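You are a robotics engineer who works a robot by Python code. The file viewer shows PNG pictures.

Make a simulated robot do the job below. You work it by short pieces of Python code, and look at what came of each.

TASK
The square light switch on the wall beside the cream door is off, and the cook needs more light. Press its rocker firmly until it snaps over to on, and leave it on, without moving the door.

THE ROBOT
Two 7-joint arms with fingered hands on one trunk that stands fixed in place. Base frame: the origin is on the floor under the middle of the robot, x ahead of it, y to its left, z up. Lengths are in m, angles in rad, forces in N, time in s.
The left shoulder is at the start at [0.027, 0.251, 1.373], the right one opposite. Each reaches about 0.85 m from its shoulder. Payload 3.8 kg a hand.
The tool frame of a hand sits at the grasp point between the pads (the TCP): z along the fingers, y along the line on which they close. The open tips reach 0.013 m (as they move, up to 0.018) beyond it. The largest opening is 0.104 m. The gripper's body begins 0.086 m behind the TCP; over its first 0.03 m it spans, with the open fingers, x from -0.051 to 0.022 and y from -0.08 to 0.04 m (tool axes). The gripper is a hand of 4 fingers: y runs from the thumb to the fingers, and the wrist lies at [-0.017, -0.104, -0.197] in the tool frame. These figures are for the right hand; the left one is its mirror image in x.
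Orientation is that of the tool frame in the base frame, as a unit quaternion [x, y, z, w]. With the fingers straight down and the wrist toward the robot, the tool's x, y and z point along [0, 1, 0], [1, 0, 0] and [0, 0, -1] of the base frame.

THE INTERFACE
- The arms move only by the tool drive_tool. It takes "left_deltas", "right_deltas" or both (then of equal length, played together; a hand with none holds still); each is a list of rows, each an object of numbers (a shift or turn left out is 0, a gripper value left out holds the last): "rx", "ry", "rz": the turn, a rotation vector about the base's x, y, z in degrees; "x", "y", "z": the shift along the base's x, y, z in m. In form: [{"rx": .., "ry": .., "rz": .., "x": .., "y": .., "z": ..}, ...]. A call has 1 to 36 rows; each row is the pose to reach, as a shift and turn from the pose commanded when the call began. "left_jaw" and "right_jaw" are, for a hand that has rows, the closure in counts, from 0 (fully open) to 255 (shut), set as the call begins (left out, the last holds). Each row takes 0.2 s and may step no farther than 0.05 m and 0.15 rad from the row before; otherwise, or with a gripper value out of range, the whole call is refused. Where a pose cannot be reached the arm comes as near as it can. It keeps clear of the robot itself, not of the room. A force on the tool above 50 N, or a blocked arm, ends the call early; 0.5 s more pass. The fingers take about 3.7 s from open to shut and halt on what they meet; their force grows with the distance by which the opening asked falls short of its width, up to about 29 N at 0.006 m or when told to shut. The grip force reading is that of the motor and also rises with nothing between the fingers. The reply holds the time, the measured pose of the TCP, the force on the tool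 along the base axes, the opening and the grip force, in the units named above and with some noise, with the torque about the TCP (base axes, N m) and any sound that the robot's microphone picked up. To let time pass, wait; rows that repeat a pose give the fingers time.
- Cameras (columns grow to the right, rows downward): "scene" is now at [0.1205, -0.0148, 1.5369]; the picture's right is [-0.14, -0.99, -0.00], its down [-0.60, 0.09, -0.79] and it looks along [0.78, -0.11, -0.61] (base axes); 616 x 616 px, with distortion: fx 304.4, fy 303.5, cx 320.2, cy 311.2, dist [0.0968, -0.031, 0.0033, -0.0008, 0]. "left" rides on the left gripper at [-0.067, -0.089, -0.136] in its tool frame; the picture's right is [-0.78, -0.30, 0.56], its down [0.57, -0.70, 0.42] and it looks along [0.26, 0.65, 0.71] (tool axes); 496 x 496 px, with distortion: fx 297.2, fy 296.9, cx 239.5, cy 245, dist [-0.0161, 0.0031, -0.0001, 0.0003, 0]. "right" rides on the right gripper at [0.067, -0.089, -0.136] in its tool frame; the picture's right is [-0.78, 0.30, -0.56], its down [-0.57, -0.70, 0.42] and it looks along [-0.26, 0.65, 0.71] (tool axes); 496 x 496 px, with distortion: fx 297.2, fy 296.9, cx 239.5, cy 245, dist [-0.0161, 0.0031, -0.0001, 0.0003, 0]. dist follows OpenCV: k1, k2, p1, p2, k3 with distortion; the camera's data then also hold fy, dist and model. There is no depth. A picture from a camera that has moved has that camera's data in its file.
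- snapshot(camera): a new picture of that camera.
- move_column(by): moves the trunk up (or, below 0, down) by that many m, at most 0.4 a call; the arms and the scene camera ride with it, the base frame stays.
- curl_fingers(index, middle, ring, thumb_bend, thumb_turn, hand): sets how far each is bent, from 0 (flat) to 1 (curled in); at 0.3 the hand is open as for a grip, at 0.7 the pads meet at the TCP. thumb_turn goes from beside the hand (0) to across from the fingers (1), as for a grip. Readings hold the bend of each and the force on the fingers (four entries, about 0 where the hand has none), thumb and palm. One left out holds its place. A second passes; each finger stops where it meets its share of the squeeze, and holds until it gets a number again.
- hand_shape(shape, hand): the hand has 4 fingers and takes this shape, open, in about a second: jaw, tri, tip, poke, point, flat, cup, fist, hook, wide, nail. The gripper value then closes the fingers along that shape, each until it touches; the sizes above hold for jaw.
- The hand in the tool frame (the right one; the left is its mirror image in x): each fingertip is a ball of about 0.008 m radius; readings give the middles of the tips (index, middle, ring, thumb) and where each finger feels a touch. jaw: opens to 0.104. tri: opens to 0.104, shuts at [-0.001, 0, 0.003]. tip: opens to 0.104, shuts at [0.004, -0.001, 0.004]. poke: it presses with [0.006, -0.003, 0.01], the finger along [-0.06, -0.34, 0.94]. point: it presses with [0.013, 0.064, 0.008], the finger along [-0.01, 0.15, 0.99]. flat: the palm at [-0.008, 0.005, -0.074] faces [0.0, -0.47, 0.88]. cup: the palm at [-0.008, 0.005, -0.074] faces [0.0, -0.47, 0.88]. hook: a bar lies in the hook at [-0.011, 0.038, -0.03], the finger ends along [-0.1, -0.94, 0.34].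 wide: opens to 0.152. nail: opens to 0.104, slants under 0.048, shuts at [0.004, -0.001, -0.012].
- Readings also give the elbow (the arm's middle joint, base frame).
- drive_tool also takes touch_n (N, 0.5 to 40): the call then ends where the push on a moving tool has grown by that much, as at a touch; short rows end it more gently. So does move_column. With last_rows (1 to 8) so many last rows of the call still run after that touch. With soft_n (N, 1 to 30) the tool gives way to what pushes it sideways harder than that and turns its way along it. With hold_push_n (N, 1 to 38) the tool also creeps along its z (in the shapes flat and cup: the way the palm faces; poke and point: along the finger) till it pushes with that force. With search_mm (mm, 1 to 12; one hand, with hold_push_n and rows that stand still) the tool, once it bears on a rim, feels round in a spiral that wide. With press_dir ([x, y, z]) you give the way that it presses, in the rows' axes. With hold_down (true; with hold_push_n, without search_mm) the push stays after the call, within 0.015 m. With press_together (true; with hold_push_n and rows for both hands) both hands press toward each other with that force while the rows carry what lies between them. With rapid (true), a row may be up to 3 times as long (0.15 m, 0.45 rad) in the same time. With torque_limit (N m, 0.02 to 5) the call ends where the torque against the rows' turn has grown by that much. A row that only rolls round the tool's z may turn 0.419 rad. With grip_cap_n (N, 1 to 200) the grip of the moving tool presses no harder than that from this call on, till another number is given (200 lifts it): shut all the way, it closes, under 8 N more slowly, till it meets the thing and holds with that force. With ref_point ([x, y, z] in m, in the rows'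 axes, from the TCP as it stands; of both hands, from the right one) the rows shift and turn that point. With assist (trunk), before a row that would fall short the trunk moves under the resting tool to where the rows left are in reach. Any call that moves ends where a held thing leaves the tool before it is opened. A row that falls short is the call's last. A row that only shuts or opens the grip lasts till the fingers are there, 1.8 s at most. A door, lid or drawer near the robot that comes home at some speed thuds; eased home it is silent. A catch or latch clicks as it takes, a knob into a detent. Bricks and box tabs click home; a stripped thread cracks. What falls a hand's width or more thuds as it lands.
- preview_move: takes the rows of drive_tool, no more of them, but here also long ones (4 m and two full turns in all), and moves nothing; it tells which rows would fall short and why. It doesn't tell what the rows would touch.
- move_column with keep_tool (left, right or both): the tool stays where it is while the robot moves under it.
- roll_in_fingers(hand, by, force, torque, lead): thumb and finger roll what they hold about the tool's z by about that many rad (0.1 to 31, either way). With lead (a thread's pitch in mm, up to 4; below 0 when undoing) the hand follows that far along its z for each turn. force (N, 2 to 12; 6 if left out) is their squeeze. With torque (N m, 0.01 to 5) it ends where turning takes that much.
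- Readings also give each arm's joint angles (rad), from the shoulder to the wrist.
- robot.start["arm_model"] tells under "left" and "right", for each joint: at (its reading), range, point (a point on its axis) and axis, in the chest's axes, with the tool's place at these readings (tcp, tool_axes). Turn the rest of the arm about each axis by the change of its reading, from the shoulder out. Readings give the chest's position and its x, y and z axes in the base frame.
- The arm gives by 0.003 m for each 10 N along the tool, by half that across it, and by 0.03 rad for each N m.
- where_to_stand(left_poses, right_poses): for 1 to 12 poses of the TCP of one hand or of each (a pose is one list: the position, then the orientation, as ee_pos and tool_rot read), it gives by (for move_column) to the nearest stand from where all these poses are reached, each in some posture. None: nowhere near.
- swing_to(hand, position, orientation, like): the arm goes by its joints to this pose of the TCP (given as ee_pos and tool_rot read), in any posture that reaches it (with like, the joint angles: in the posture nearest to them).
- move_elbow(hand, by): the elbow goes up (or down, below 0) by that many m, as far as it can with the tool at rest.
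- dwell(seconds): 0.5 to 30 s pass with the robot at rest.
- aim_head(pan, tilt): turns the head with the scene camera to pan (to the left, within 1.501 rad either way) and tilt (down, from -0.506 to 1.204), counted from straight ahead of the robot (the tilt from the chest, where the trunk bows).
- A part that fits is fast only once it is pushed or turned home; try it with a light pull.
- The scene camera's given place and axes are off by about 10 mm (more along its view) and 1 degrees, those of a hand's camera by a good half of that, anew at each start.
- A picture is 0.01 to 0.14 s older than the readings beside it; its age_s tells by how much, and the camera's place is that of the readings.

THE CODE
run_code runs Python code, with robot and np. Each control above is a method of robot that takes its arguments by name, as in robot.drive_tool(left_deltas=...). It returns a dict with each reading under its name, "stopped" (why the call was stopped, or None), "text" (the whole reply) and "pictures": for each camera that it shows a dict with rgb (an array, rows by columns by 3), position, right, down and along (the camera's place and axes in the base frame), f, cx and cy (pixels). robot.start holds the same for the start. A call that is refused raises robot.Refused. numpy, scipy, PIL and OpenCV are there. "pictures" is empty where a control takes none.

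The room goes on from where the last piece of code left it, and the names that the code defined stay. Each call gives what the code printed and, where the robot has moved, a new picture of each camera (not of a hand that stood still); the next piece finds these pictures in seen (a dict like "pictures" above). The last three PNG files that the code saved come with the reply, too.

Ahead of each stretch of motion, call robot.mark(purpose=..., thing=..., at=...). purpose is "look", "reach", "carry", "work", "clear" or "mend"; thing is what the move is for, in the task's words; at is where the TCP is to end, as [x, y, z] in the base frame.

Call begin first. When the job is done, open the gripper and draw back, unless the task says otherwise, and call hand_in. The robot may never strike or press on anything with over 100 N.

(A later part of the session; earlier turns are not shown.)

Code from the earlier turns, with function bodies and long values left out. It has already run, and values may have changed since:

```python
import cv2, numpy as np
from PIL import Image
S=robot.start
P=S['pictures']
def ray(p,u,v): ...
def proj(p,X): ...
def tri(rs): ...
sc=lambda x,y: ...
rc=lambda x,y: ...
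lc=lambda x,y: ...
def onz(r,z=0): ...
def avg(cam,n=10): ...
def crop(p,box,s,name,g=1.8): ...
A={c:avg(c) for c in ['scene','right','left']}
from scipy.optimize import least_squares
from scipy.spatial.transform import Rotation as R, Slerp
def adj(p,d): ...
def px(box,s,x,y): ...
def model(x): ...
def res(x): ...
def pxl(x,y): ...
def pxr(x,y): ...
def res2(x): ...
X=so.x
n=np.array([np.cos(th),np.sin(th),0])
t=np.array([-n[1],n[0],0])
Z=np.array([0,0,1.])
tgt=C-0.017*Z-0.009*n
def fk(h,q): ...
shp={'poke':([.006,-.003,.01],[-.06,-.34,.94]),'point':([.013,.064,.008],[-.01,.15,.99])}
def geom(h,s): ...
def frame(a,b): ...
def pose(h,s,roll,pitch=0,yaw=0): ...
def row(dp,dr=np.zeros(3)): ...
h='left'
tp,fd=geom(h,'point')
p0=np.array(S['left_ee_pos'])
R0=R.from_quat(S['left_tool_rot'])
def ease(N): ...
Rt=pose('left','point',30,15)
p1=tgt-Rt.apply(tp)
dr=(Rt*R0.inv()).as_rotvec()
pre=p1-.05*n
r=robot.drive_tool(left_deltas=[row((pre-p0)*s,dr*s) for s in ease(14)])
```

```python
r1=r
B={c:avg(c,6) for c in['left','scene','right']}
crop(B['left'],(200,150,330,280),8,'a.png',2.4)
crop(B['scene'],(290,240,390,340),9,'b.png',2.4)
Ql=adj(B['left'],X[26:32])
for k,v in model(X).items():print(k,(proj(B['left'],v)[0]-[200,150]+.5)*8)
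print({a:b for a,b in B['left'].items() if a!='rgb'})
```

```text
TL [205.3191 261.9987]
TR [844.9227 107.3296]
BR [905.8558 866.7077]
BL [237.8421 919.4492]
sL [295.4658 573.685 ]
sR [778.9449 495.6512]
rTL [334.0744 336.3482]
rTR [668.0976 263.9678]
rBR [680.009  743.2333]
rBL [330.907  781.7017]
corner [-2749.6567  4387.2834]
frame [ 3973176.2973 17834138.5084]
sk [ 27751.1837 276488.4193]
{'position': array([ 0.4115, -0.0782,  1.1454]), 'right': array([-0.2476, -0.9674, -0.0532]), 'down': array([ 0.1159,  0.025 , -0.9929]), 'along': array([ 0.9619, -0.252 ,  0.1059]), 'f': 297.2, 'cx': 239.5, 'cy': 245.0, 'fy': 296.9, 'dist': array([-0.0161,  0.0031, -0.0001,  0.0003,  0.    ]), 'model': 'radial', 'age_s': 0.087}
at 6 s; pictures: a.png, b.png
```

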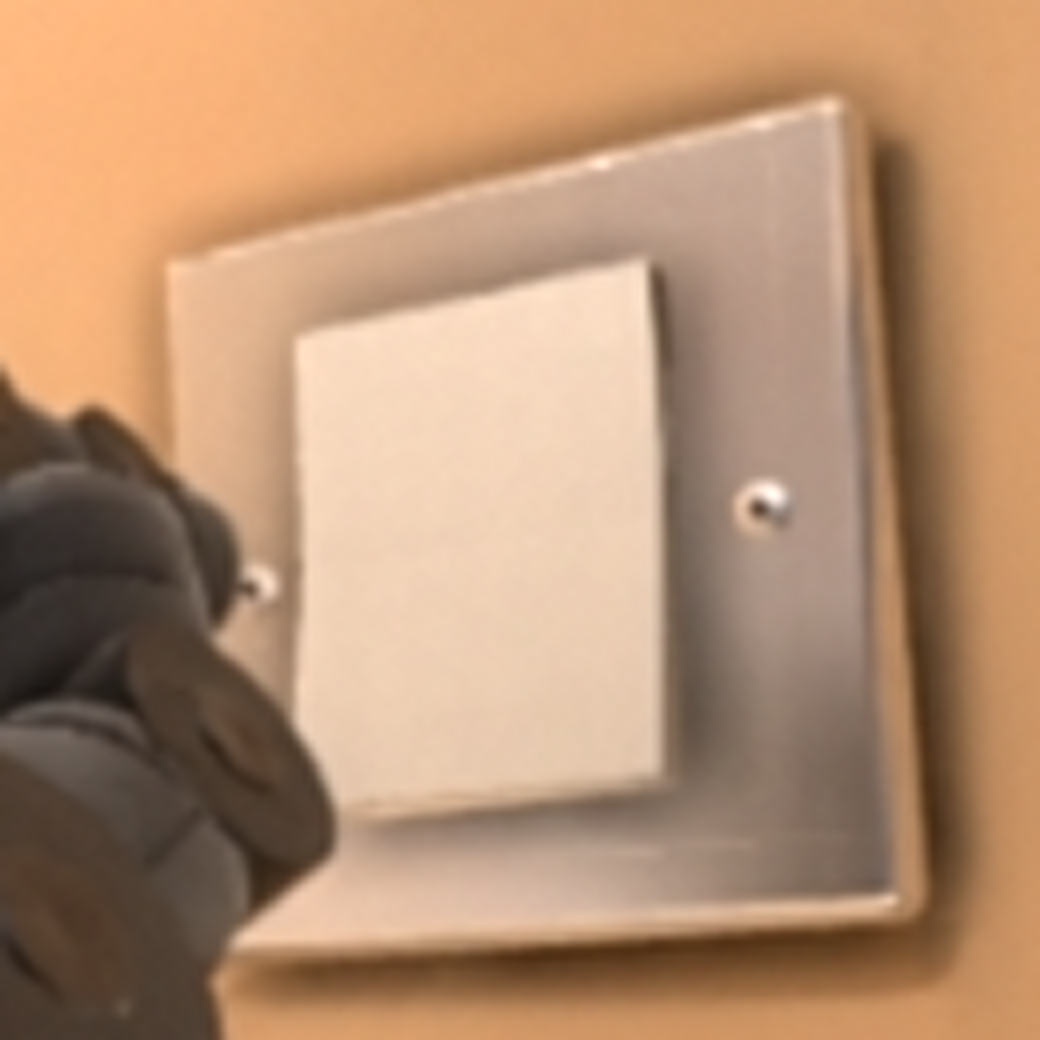

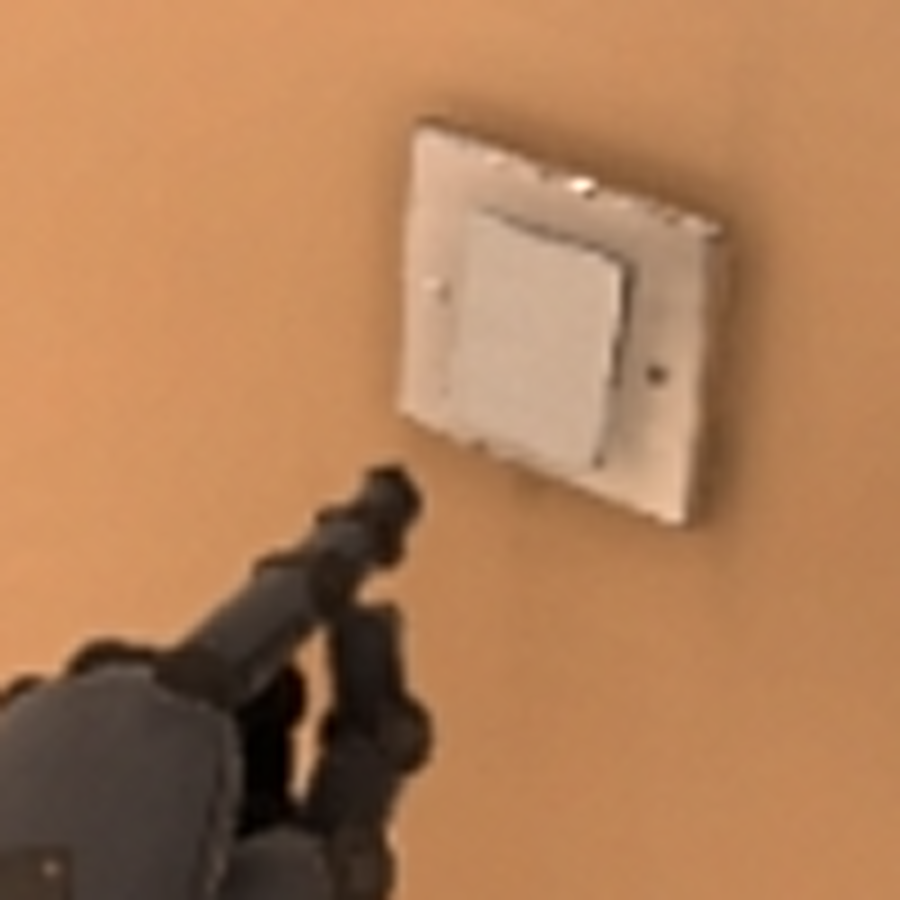

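```python
def axes(p):return np.stack([p['right'],p['down'],p['along']],1)
def adjL(p,x):
    M=axes(p)@axes(P['left']).T
    return adj(p,np.r_[M@x[26:29],M@x[29:32]])
obs2=[(k,px((200,150),8,*xy)) for k,xy in dict(TL=(168,264),TR=(840,97),BR=(900,906),sL=(255,583),sR=(763,505),rTL=(295,338),rTR=(645,257),rBR=(663,773)).items()]
tip1=R.from_quat(r1['left_tool_rot']).apply(r1['left_fingertips'][0])+r1['left_ee_pos']
def res3(x):
    M=model(x);Q=adjL(B['left'],x)
    return np.r_[res2(x),np.concatenate([(proj(Q,M[k])[0]-uv)/.5 for k,uv in obs2]),(proj(adj(B['scene'],x[14:20]),tip1)[0]-px((290,240),9,388,497))/1.]
so=least_squares(res3,X);X3=so.x
sd=np.sqrt(np.diag(np.linalg.inv(so.jac.T@so.jac)))
print(X3[:14],sd[:14],X3[14:].reshape(3,6),so.cost,res3(X3)[-18:],sep='\n')
C=X3[:3];th=X3[3];n=np.array([np.cos(th),np.sin(th),0]);t=np.array([-n[1],n[0],0])
print('tip centre rel. plate (n,t,z)',[(tip1-C)@a for a in(n,t,Z)])
print((proj(adjL(B['left'],X3),tip1)[0]-[200,150]+.5)*8)
```

```text
[ 0.6663 -0.1702  1.1947 -0.7758  0.0417  0.031   0.0215  0.0275  0.0043
  0.0104  0.0041  1.3717 -0.1956 -0.0295]
[0.0012 0.0009 0.0012 0.0045 0.0002 0.0003 0.0002 0.0002 0.0004 0.0005
 0.0048 0.0103 0.0054 0.0061]
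[[-0.011  -0.0029  0.0099 -0.0038  0.0112 -0.0061]
 [-0.003  -0.001   0.0022  0.0058  0.0025  0.0007]
 [ 0.0049  0.0003 -0.0108  0.0037  0.0003  0.001 ]]
33.244716513541476
[-0.5132 -0.7009 -1.444   0.0471 -0.2108 -1.4184  1.0497  1.3297  0.6555
  0.5786  0.5075 -0.3993  0.4779  0.6485 -0.353  -0.1258  0.1013  1.3197]
tip centre rel. plate (n,t,z) [np.float64(-0.0703108209290009), np.float64(-0.0012059935515636735), np.float64(-0.013235555378642294)]
[154.0408 586.2242]
at 6 s; pictures: none, as the robot has not moved
```

```python
ds=list(np.arange(1,11)*.005)+list(.05+np.arange(1,10)*.002)
side=-.004*Z+.001*t
rows=[row(d*n+side*min(1,d/.035)) for d in ds]
robot.mark(purpose='work',thing='rocker of the light switch',at=[float(v) for v in pre+.06*n+side])
r=robot.drive_tool(left_deltas=rows,touch_n=8)
def rep(r):
    print(r['stopped']);print(r['text'])
    tip=R.from_quat(r['left_tool_rot']).apply(r['left_fingertips'][0])+r['left_ee_pos']
    print('tip',np.array([(tip-C)@a for a in(n,t,Z)]),'F',np.array([np.array(r['left_wrist_force'])@a for a in(n,t,Z)]))
rep(r)
D={c:avg(c,1) for c in['left','right']}
crop(D['left'],(150,110,350,310),5,'a.png',2)
crop(D['right'],(120,70,250,200),7,'b.png',2)
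```

```text
stopped in row 14 (left hand): the force on the tool changed by as much as was asked; the commanded pose now lies on the row's line, as far along as the tool got
t: 9.0
left_ee_pos: [0.6226, -0.1567, 1.1262]
left_tool_rot: [0.667, 0.492, 0.037, 0.559]
left_wrist_force: [-0.5, 0.0, 0.0]
left_moment: [-0.01, 0.0, -0.01]
left_gripper_width: 0.0962
left_grasp_force: 0.2
left_shape: point
left_bend: [0.29, 1.0, 1.0, 0.99, 0.87]
left_finger forces: [0.0, 0.0, 0.0, 0.1, 0.0, 0.1]
left_fingertips: [[-0.0126, 0.0627, -0.0009], [0.0109, -0.0071, -0.0559], [0.0299, -0.0093, -0.0615], [-0.0194, 0.0298, -0.0264]]
left_joint angles: [0.805, -0.023, -1.157, 1.084, -1.388, -0.492, 2.594]
left_elbow: [0.2632, 0.216, 1.1519]
right_ee_pos: [0.4128, -0.2805, 1.3118]
right_tool_rot: [0.707, 0.707, -0.001, -0.001]
right_wrist_force: [0.1, -0.9, 0.9]
right_moment: [-0.01, -0.03, -0.02]
right_gripper_width: 0.1039
right_grasp_force: 0.0
right_shape: jaw
right_bend: [0.3, 0.3, 0.3, 0.3, 0.98]
right_finger forces: [0.0, 0.0, 0.0, 0.1, 0.0, 0.0]
right_fingertips: [[0.0123, 0.059, 0.0023], [-0.0109, 0.0606, 0.0039], [-0.0351, 0.0598, 0.0004], [-0.0003, -0.0604, 0.0012]]
right_joint angles: [1.243, 1.018, -0.62, 2.281, -1.906, 1.888, -2.168]
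right_elbow: [0.2079, -0.5159, 1.3329]
left joints allow a turn about the tool's z of: [0.524, -0.873]
trunk travel left (down, up): [-0.523, 0.233]
chest position: [0.0106, -0.0009, 1.3718]
chest axes: [[0.9998, 0.0, -0.0203], [0.0001, 1.0, 0.0013], [0.0203, -0.0013, 0.9998]]
head pan, tilt: [-0.141, 0.653]
heard: click
stopped in row 14 (left hand): the force on the tool changed by as much as was asked; the commanded pose now lies on the row's line, as far along as the tool got
tip [-0.0172  0.0001 -0.0129] F [-0.3569 -0.3501  0.    ]
at 9 s; pictures: scene, left, a.png, b.png
```

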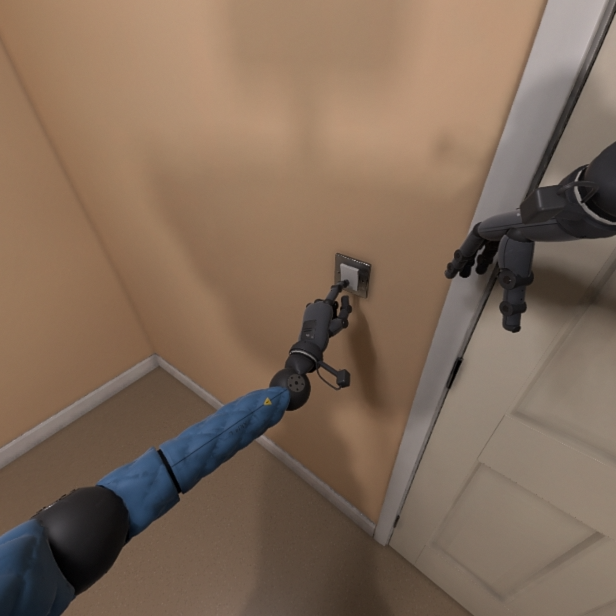

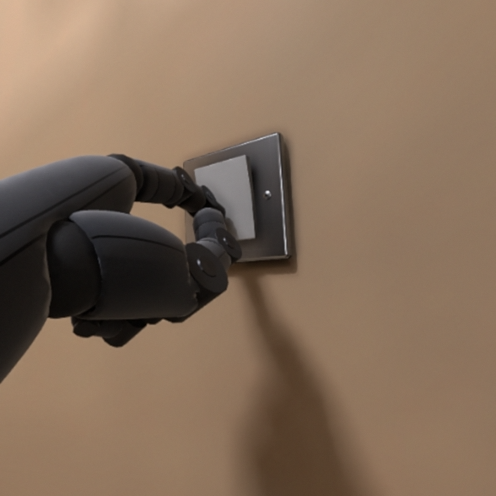

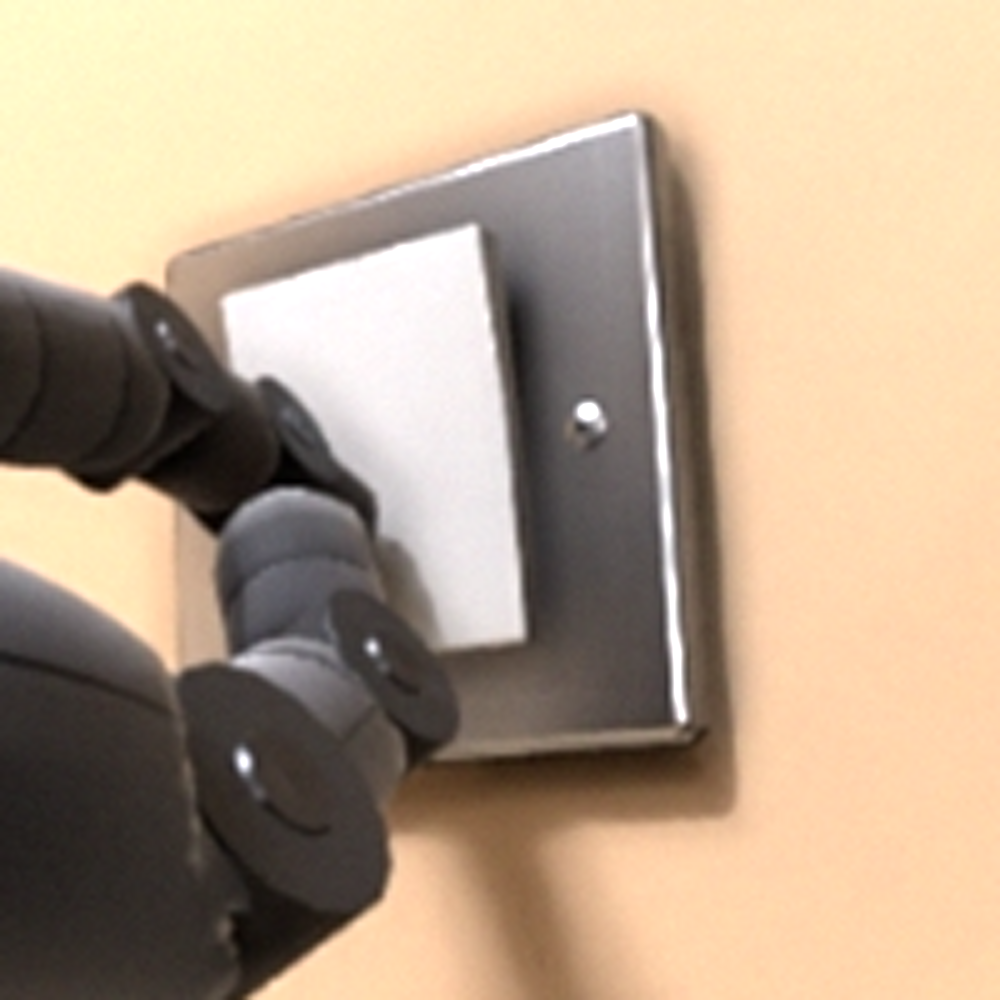

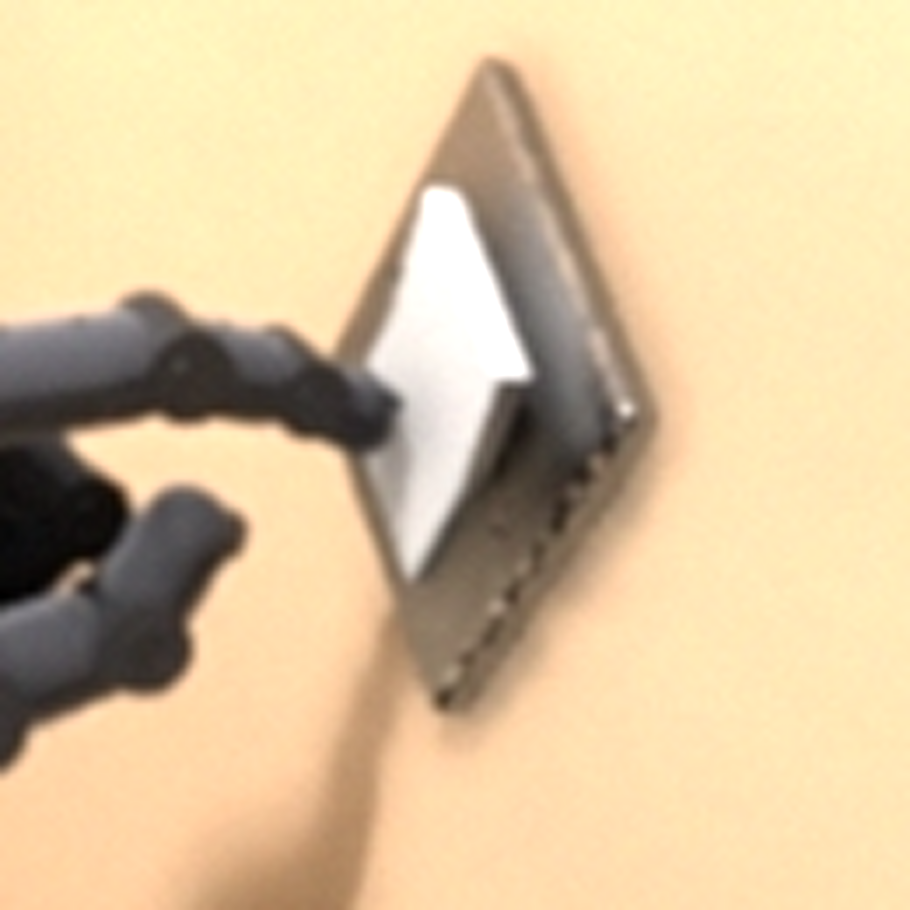

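```python
back=-.15*n+.03*Z+.02*t
rows=[row(back*s) for s in ease(7)]
pv=robot.preview_move(left_deltas=rows)['text'];print(pv)
if pv.startswith('every row'):
    robot.mark(purpose='clear',thing='light switch',at=[float(v) for v in np.array(r['left_ee_pos'])+back])
    r=robot.drive_tool(left_deltas=rows,left_jaw=0)
    rep(r)
    E={c:avg(c,1) for c in['scene','right']}
    crop(E['right'],(140,70,250,180),8,'a.png',1.5)
    Image.fromarray(np.hstack([np.clip(A['scene']['rgb']*1.3,0,255),E['scene']['rgb']]).astype(np.uint8)).save('b.png')
```

```text
every row is in reach
left fingertips at the last pose, as now bent (base frame): [[0.562, -0.04, 1.212], [0.498, 0.009, 1.166], [0.504, 0.025, 1.156], [0.523, -0.03, 1.198]]
None
t: 11.1
left_ee_pos: [0.5295, -0.0383, 1.158]
left_tool_rot: [0.667, 0.492, 0.037, 0.558]
left_wrist_force: [-0.2, 0.7, 0.6]
left_moment: [-0.02, -0.02, 0.02]
left_gripper_width: 0.0962
left_grasp_force: 0.1
left_shape: point
left_bend: [0.29, 1.0, 1.0, 0.99, 0.87]
left_finger forces: [0.0, 0.0, 0.0, 0.0, 0.0, 0.0]
left_fingertips: [[-0.0128, 0.0627, 0.0006], [0.0109, -0.0071, -0.0559], [0.0299, -0.0093, -0.0615], [-0.0194, 0.0298, -0.0264]]
left_joint angles: [0.613, 0.436, -1.121, 1.826, -0.979, -0.588, 2.143]
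left_elbow: [0.2066, 0.3627, 1.1308]
right_ee_pos: [0.4129, -0.2801, 1.3118]
right_tool_rot: [0.707, 0.707, -0.001, -0.001]
right_wrist_force: [-0.1, 0.0, -0.5]
right_moment: [0.0, 0.0, 0.06]
right_gripper_width: 0.1039
right_grasp_force: 0.1
right_shape: jaw
right_bend: [0.3, 0.3, 0.3, 0.3, 0.98]
right_finger forces: [0.0, 0.1, 0.1, 0.0, 0.1, 0.0]
right_fingertips: [[0.0123, 0.059, 0.0023], [-0.0109, 0.0606, 0.0039], [-0.0351, 0.0598, 0.0004], [-0.0003, -0.0604, 0.0012]]
right_joint angles: [1.241, 1.018, -0.62, 2.281, -1.906, 1.887, -2.169]
right_elbow: [0.2079, -0.5159, 1.3329]
left joints allow a turn about the tool's z of: [3.142, -1.92]
trunk travel left (down, up): [-0.523, 0.233]
chest position: [0.0103, -0.0004, 1.3718]
chest axes: [[0.9998, 0.0, -0.0201], [0.0, 1.0, 0.0008], [0.0201, -0.0008, 0.9998]]
head pan, tilt: [-0.141, 0.653]
tip [-0.1651  0.0191  0.0184] F [-0.633   0.3596  0.6   ]
at 11 s; pictures: scene, left, a.png, b.png
```

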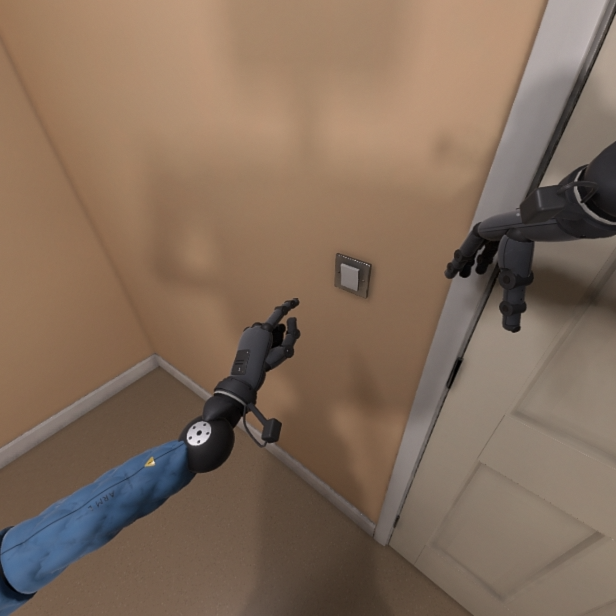

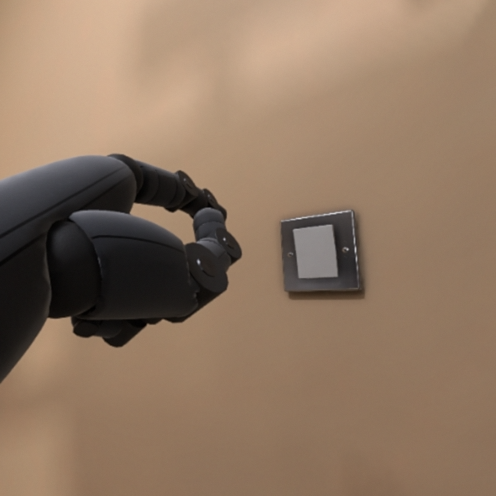

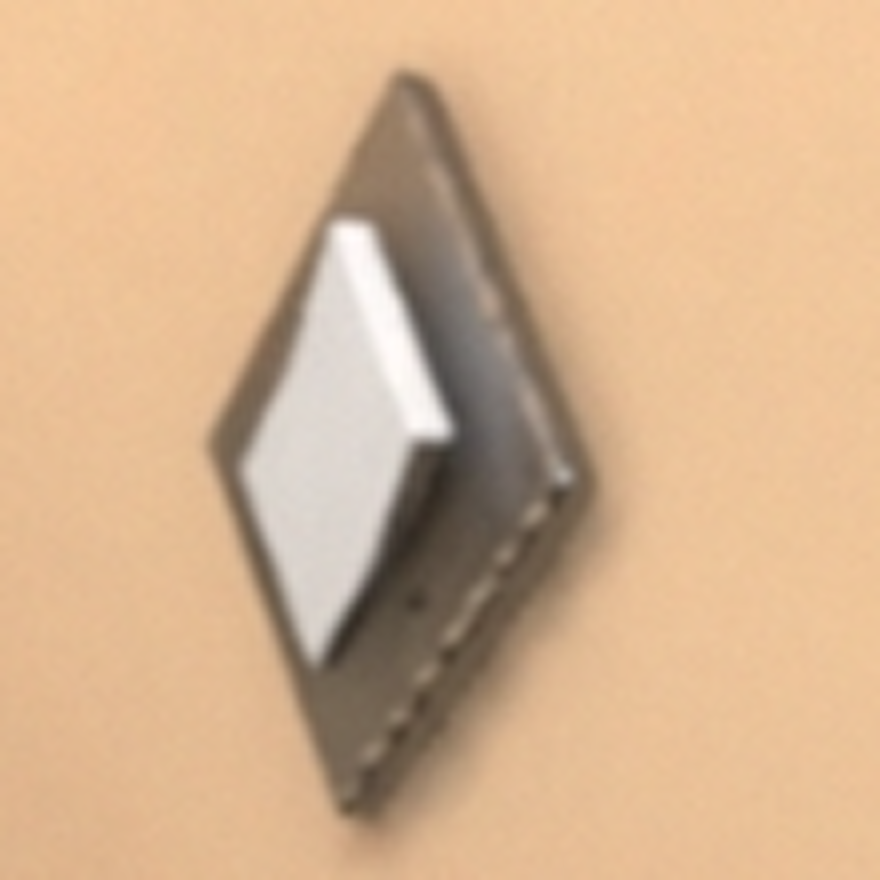

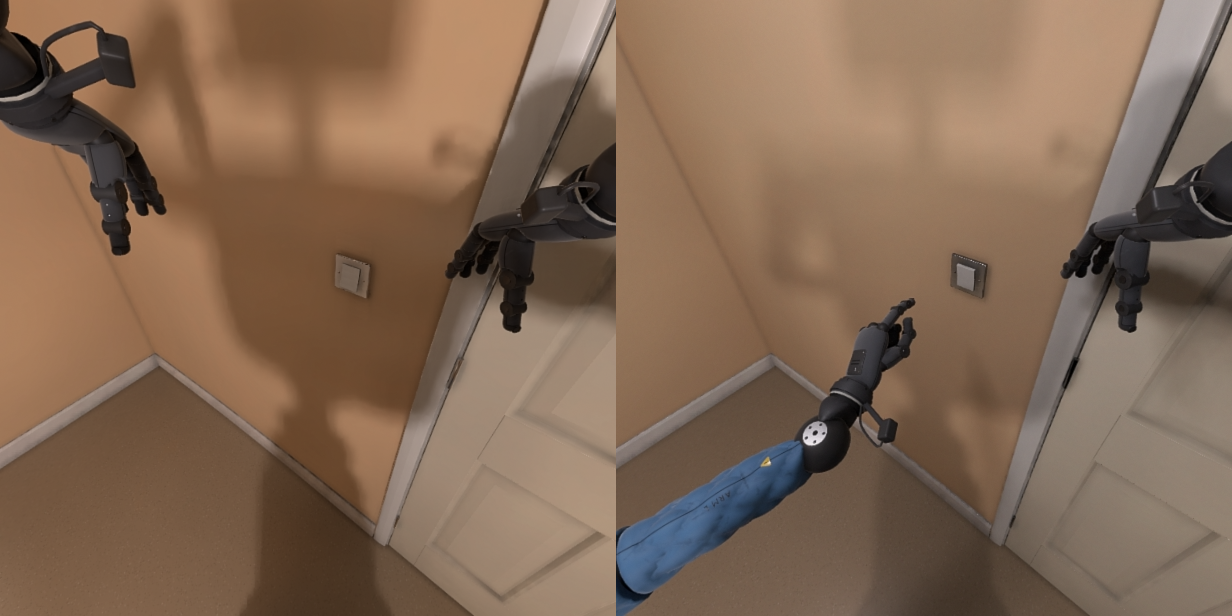

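Request:
hand_in()

```text
Handed in.
```

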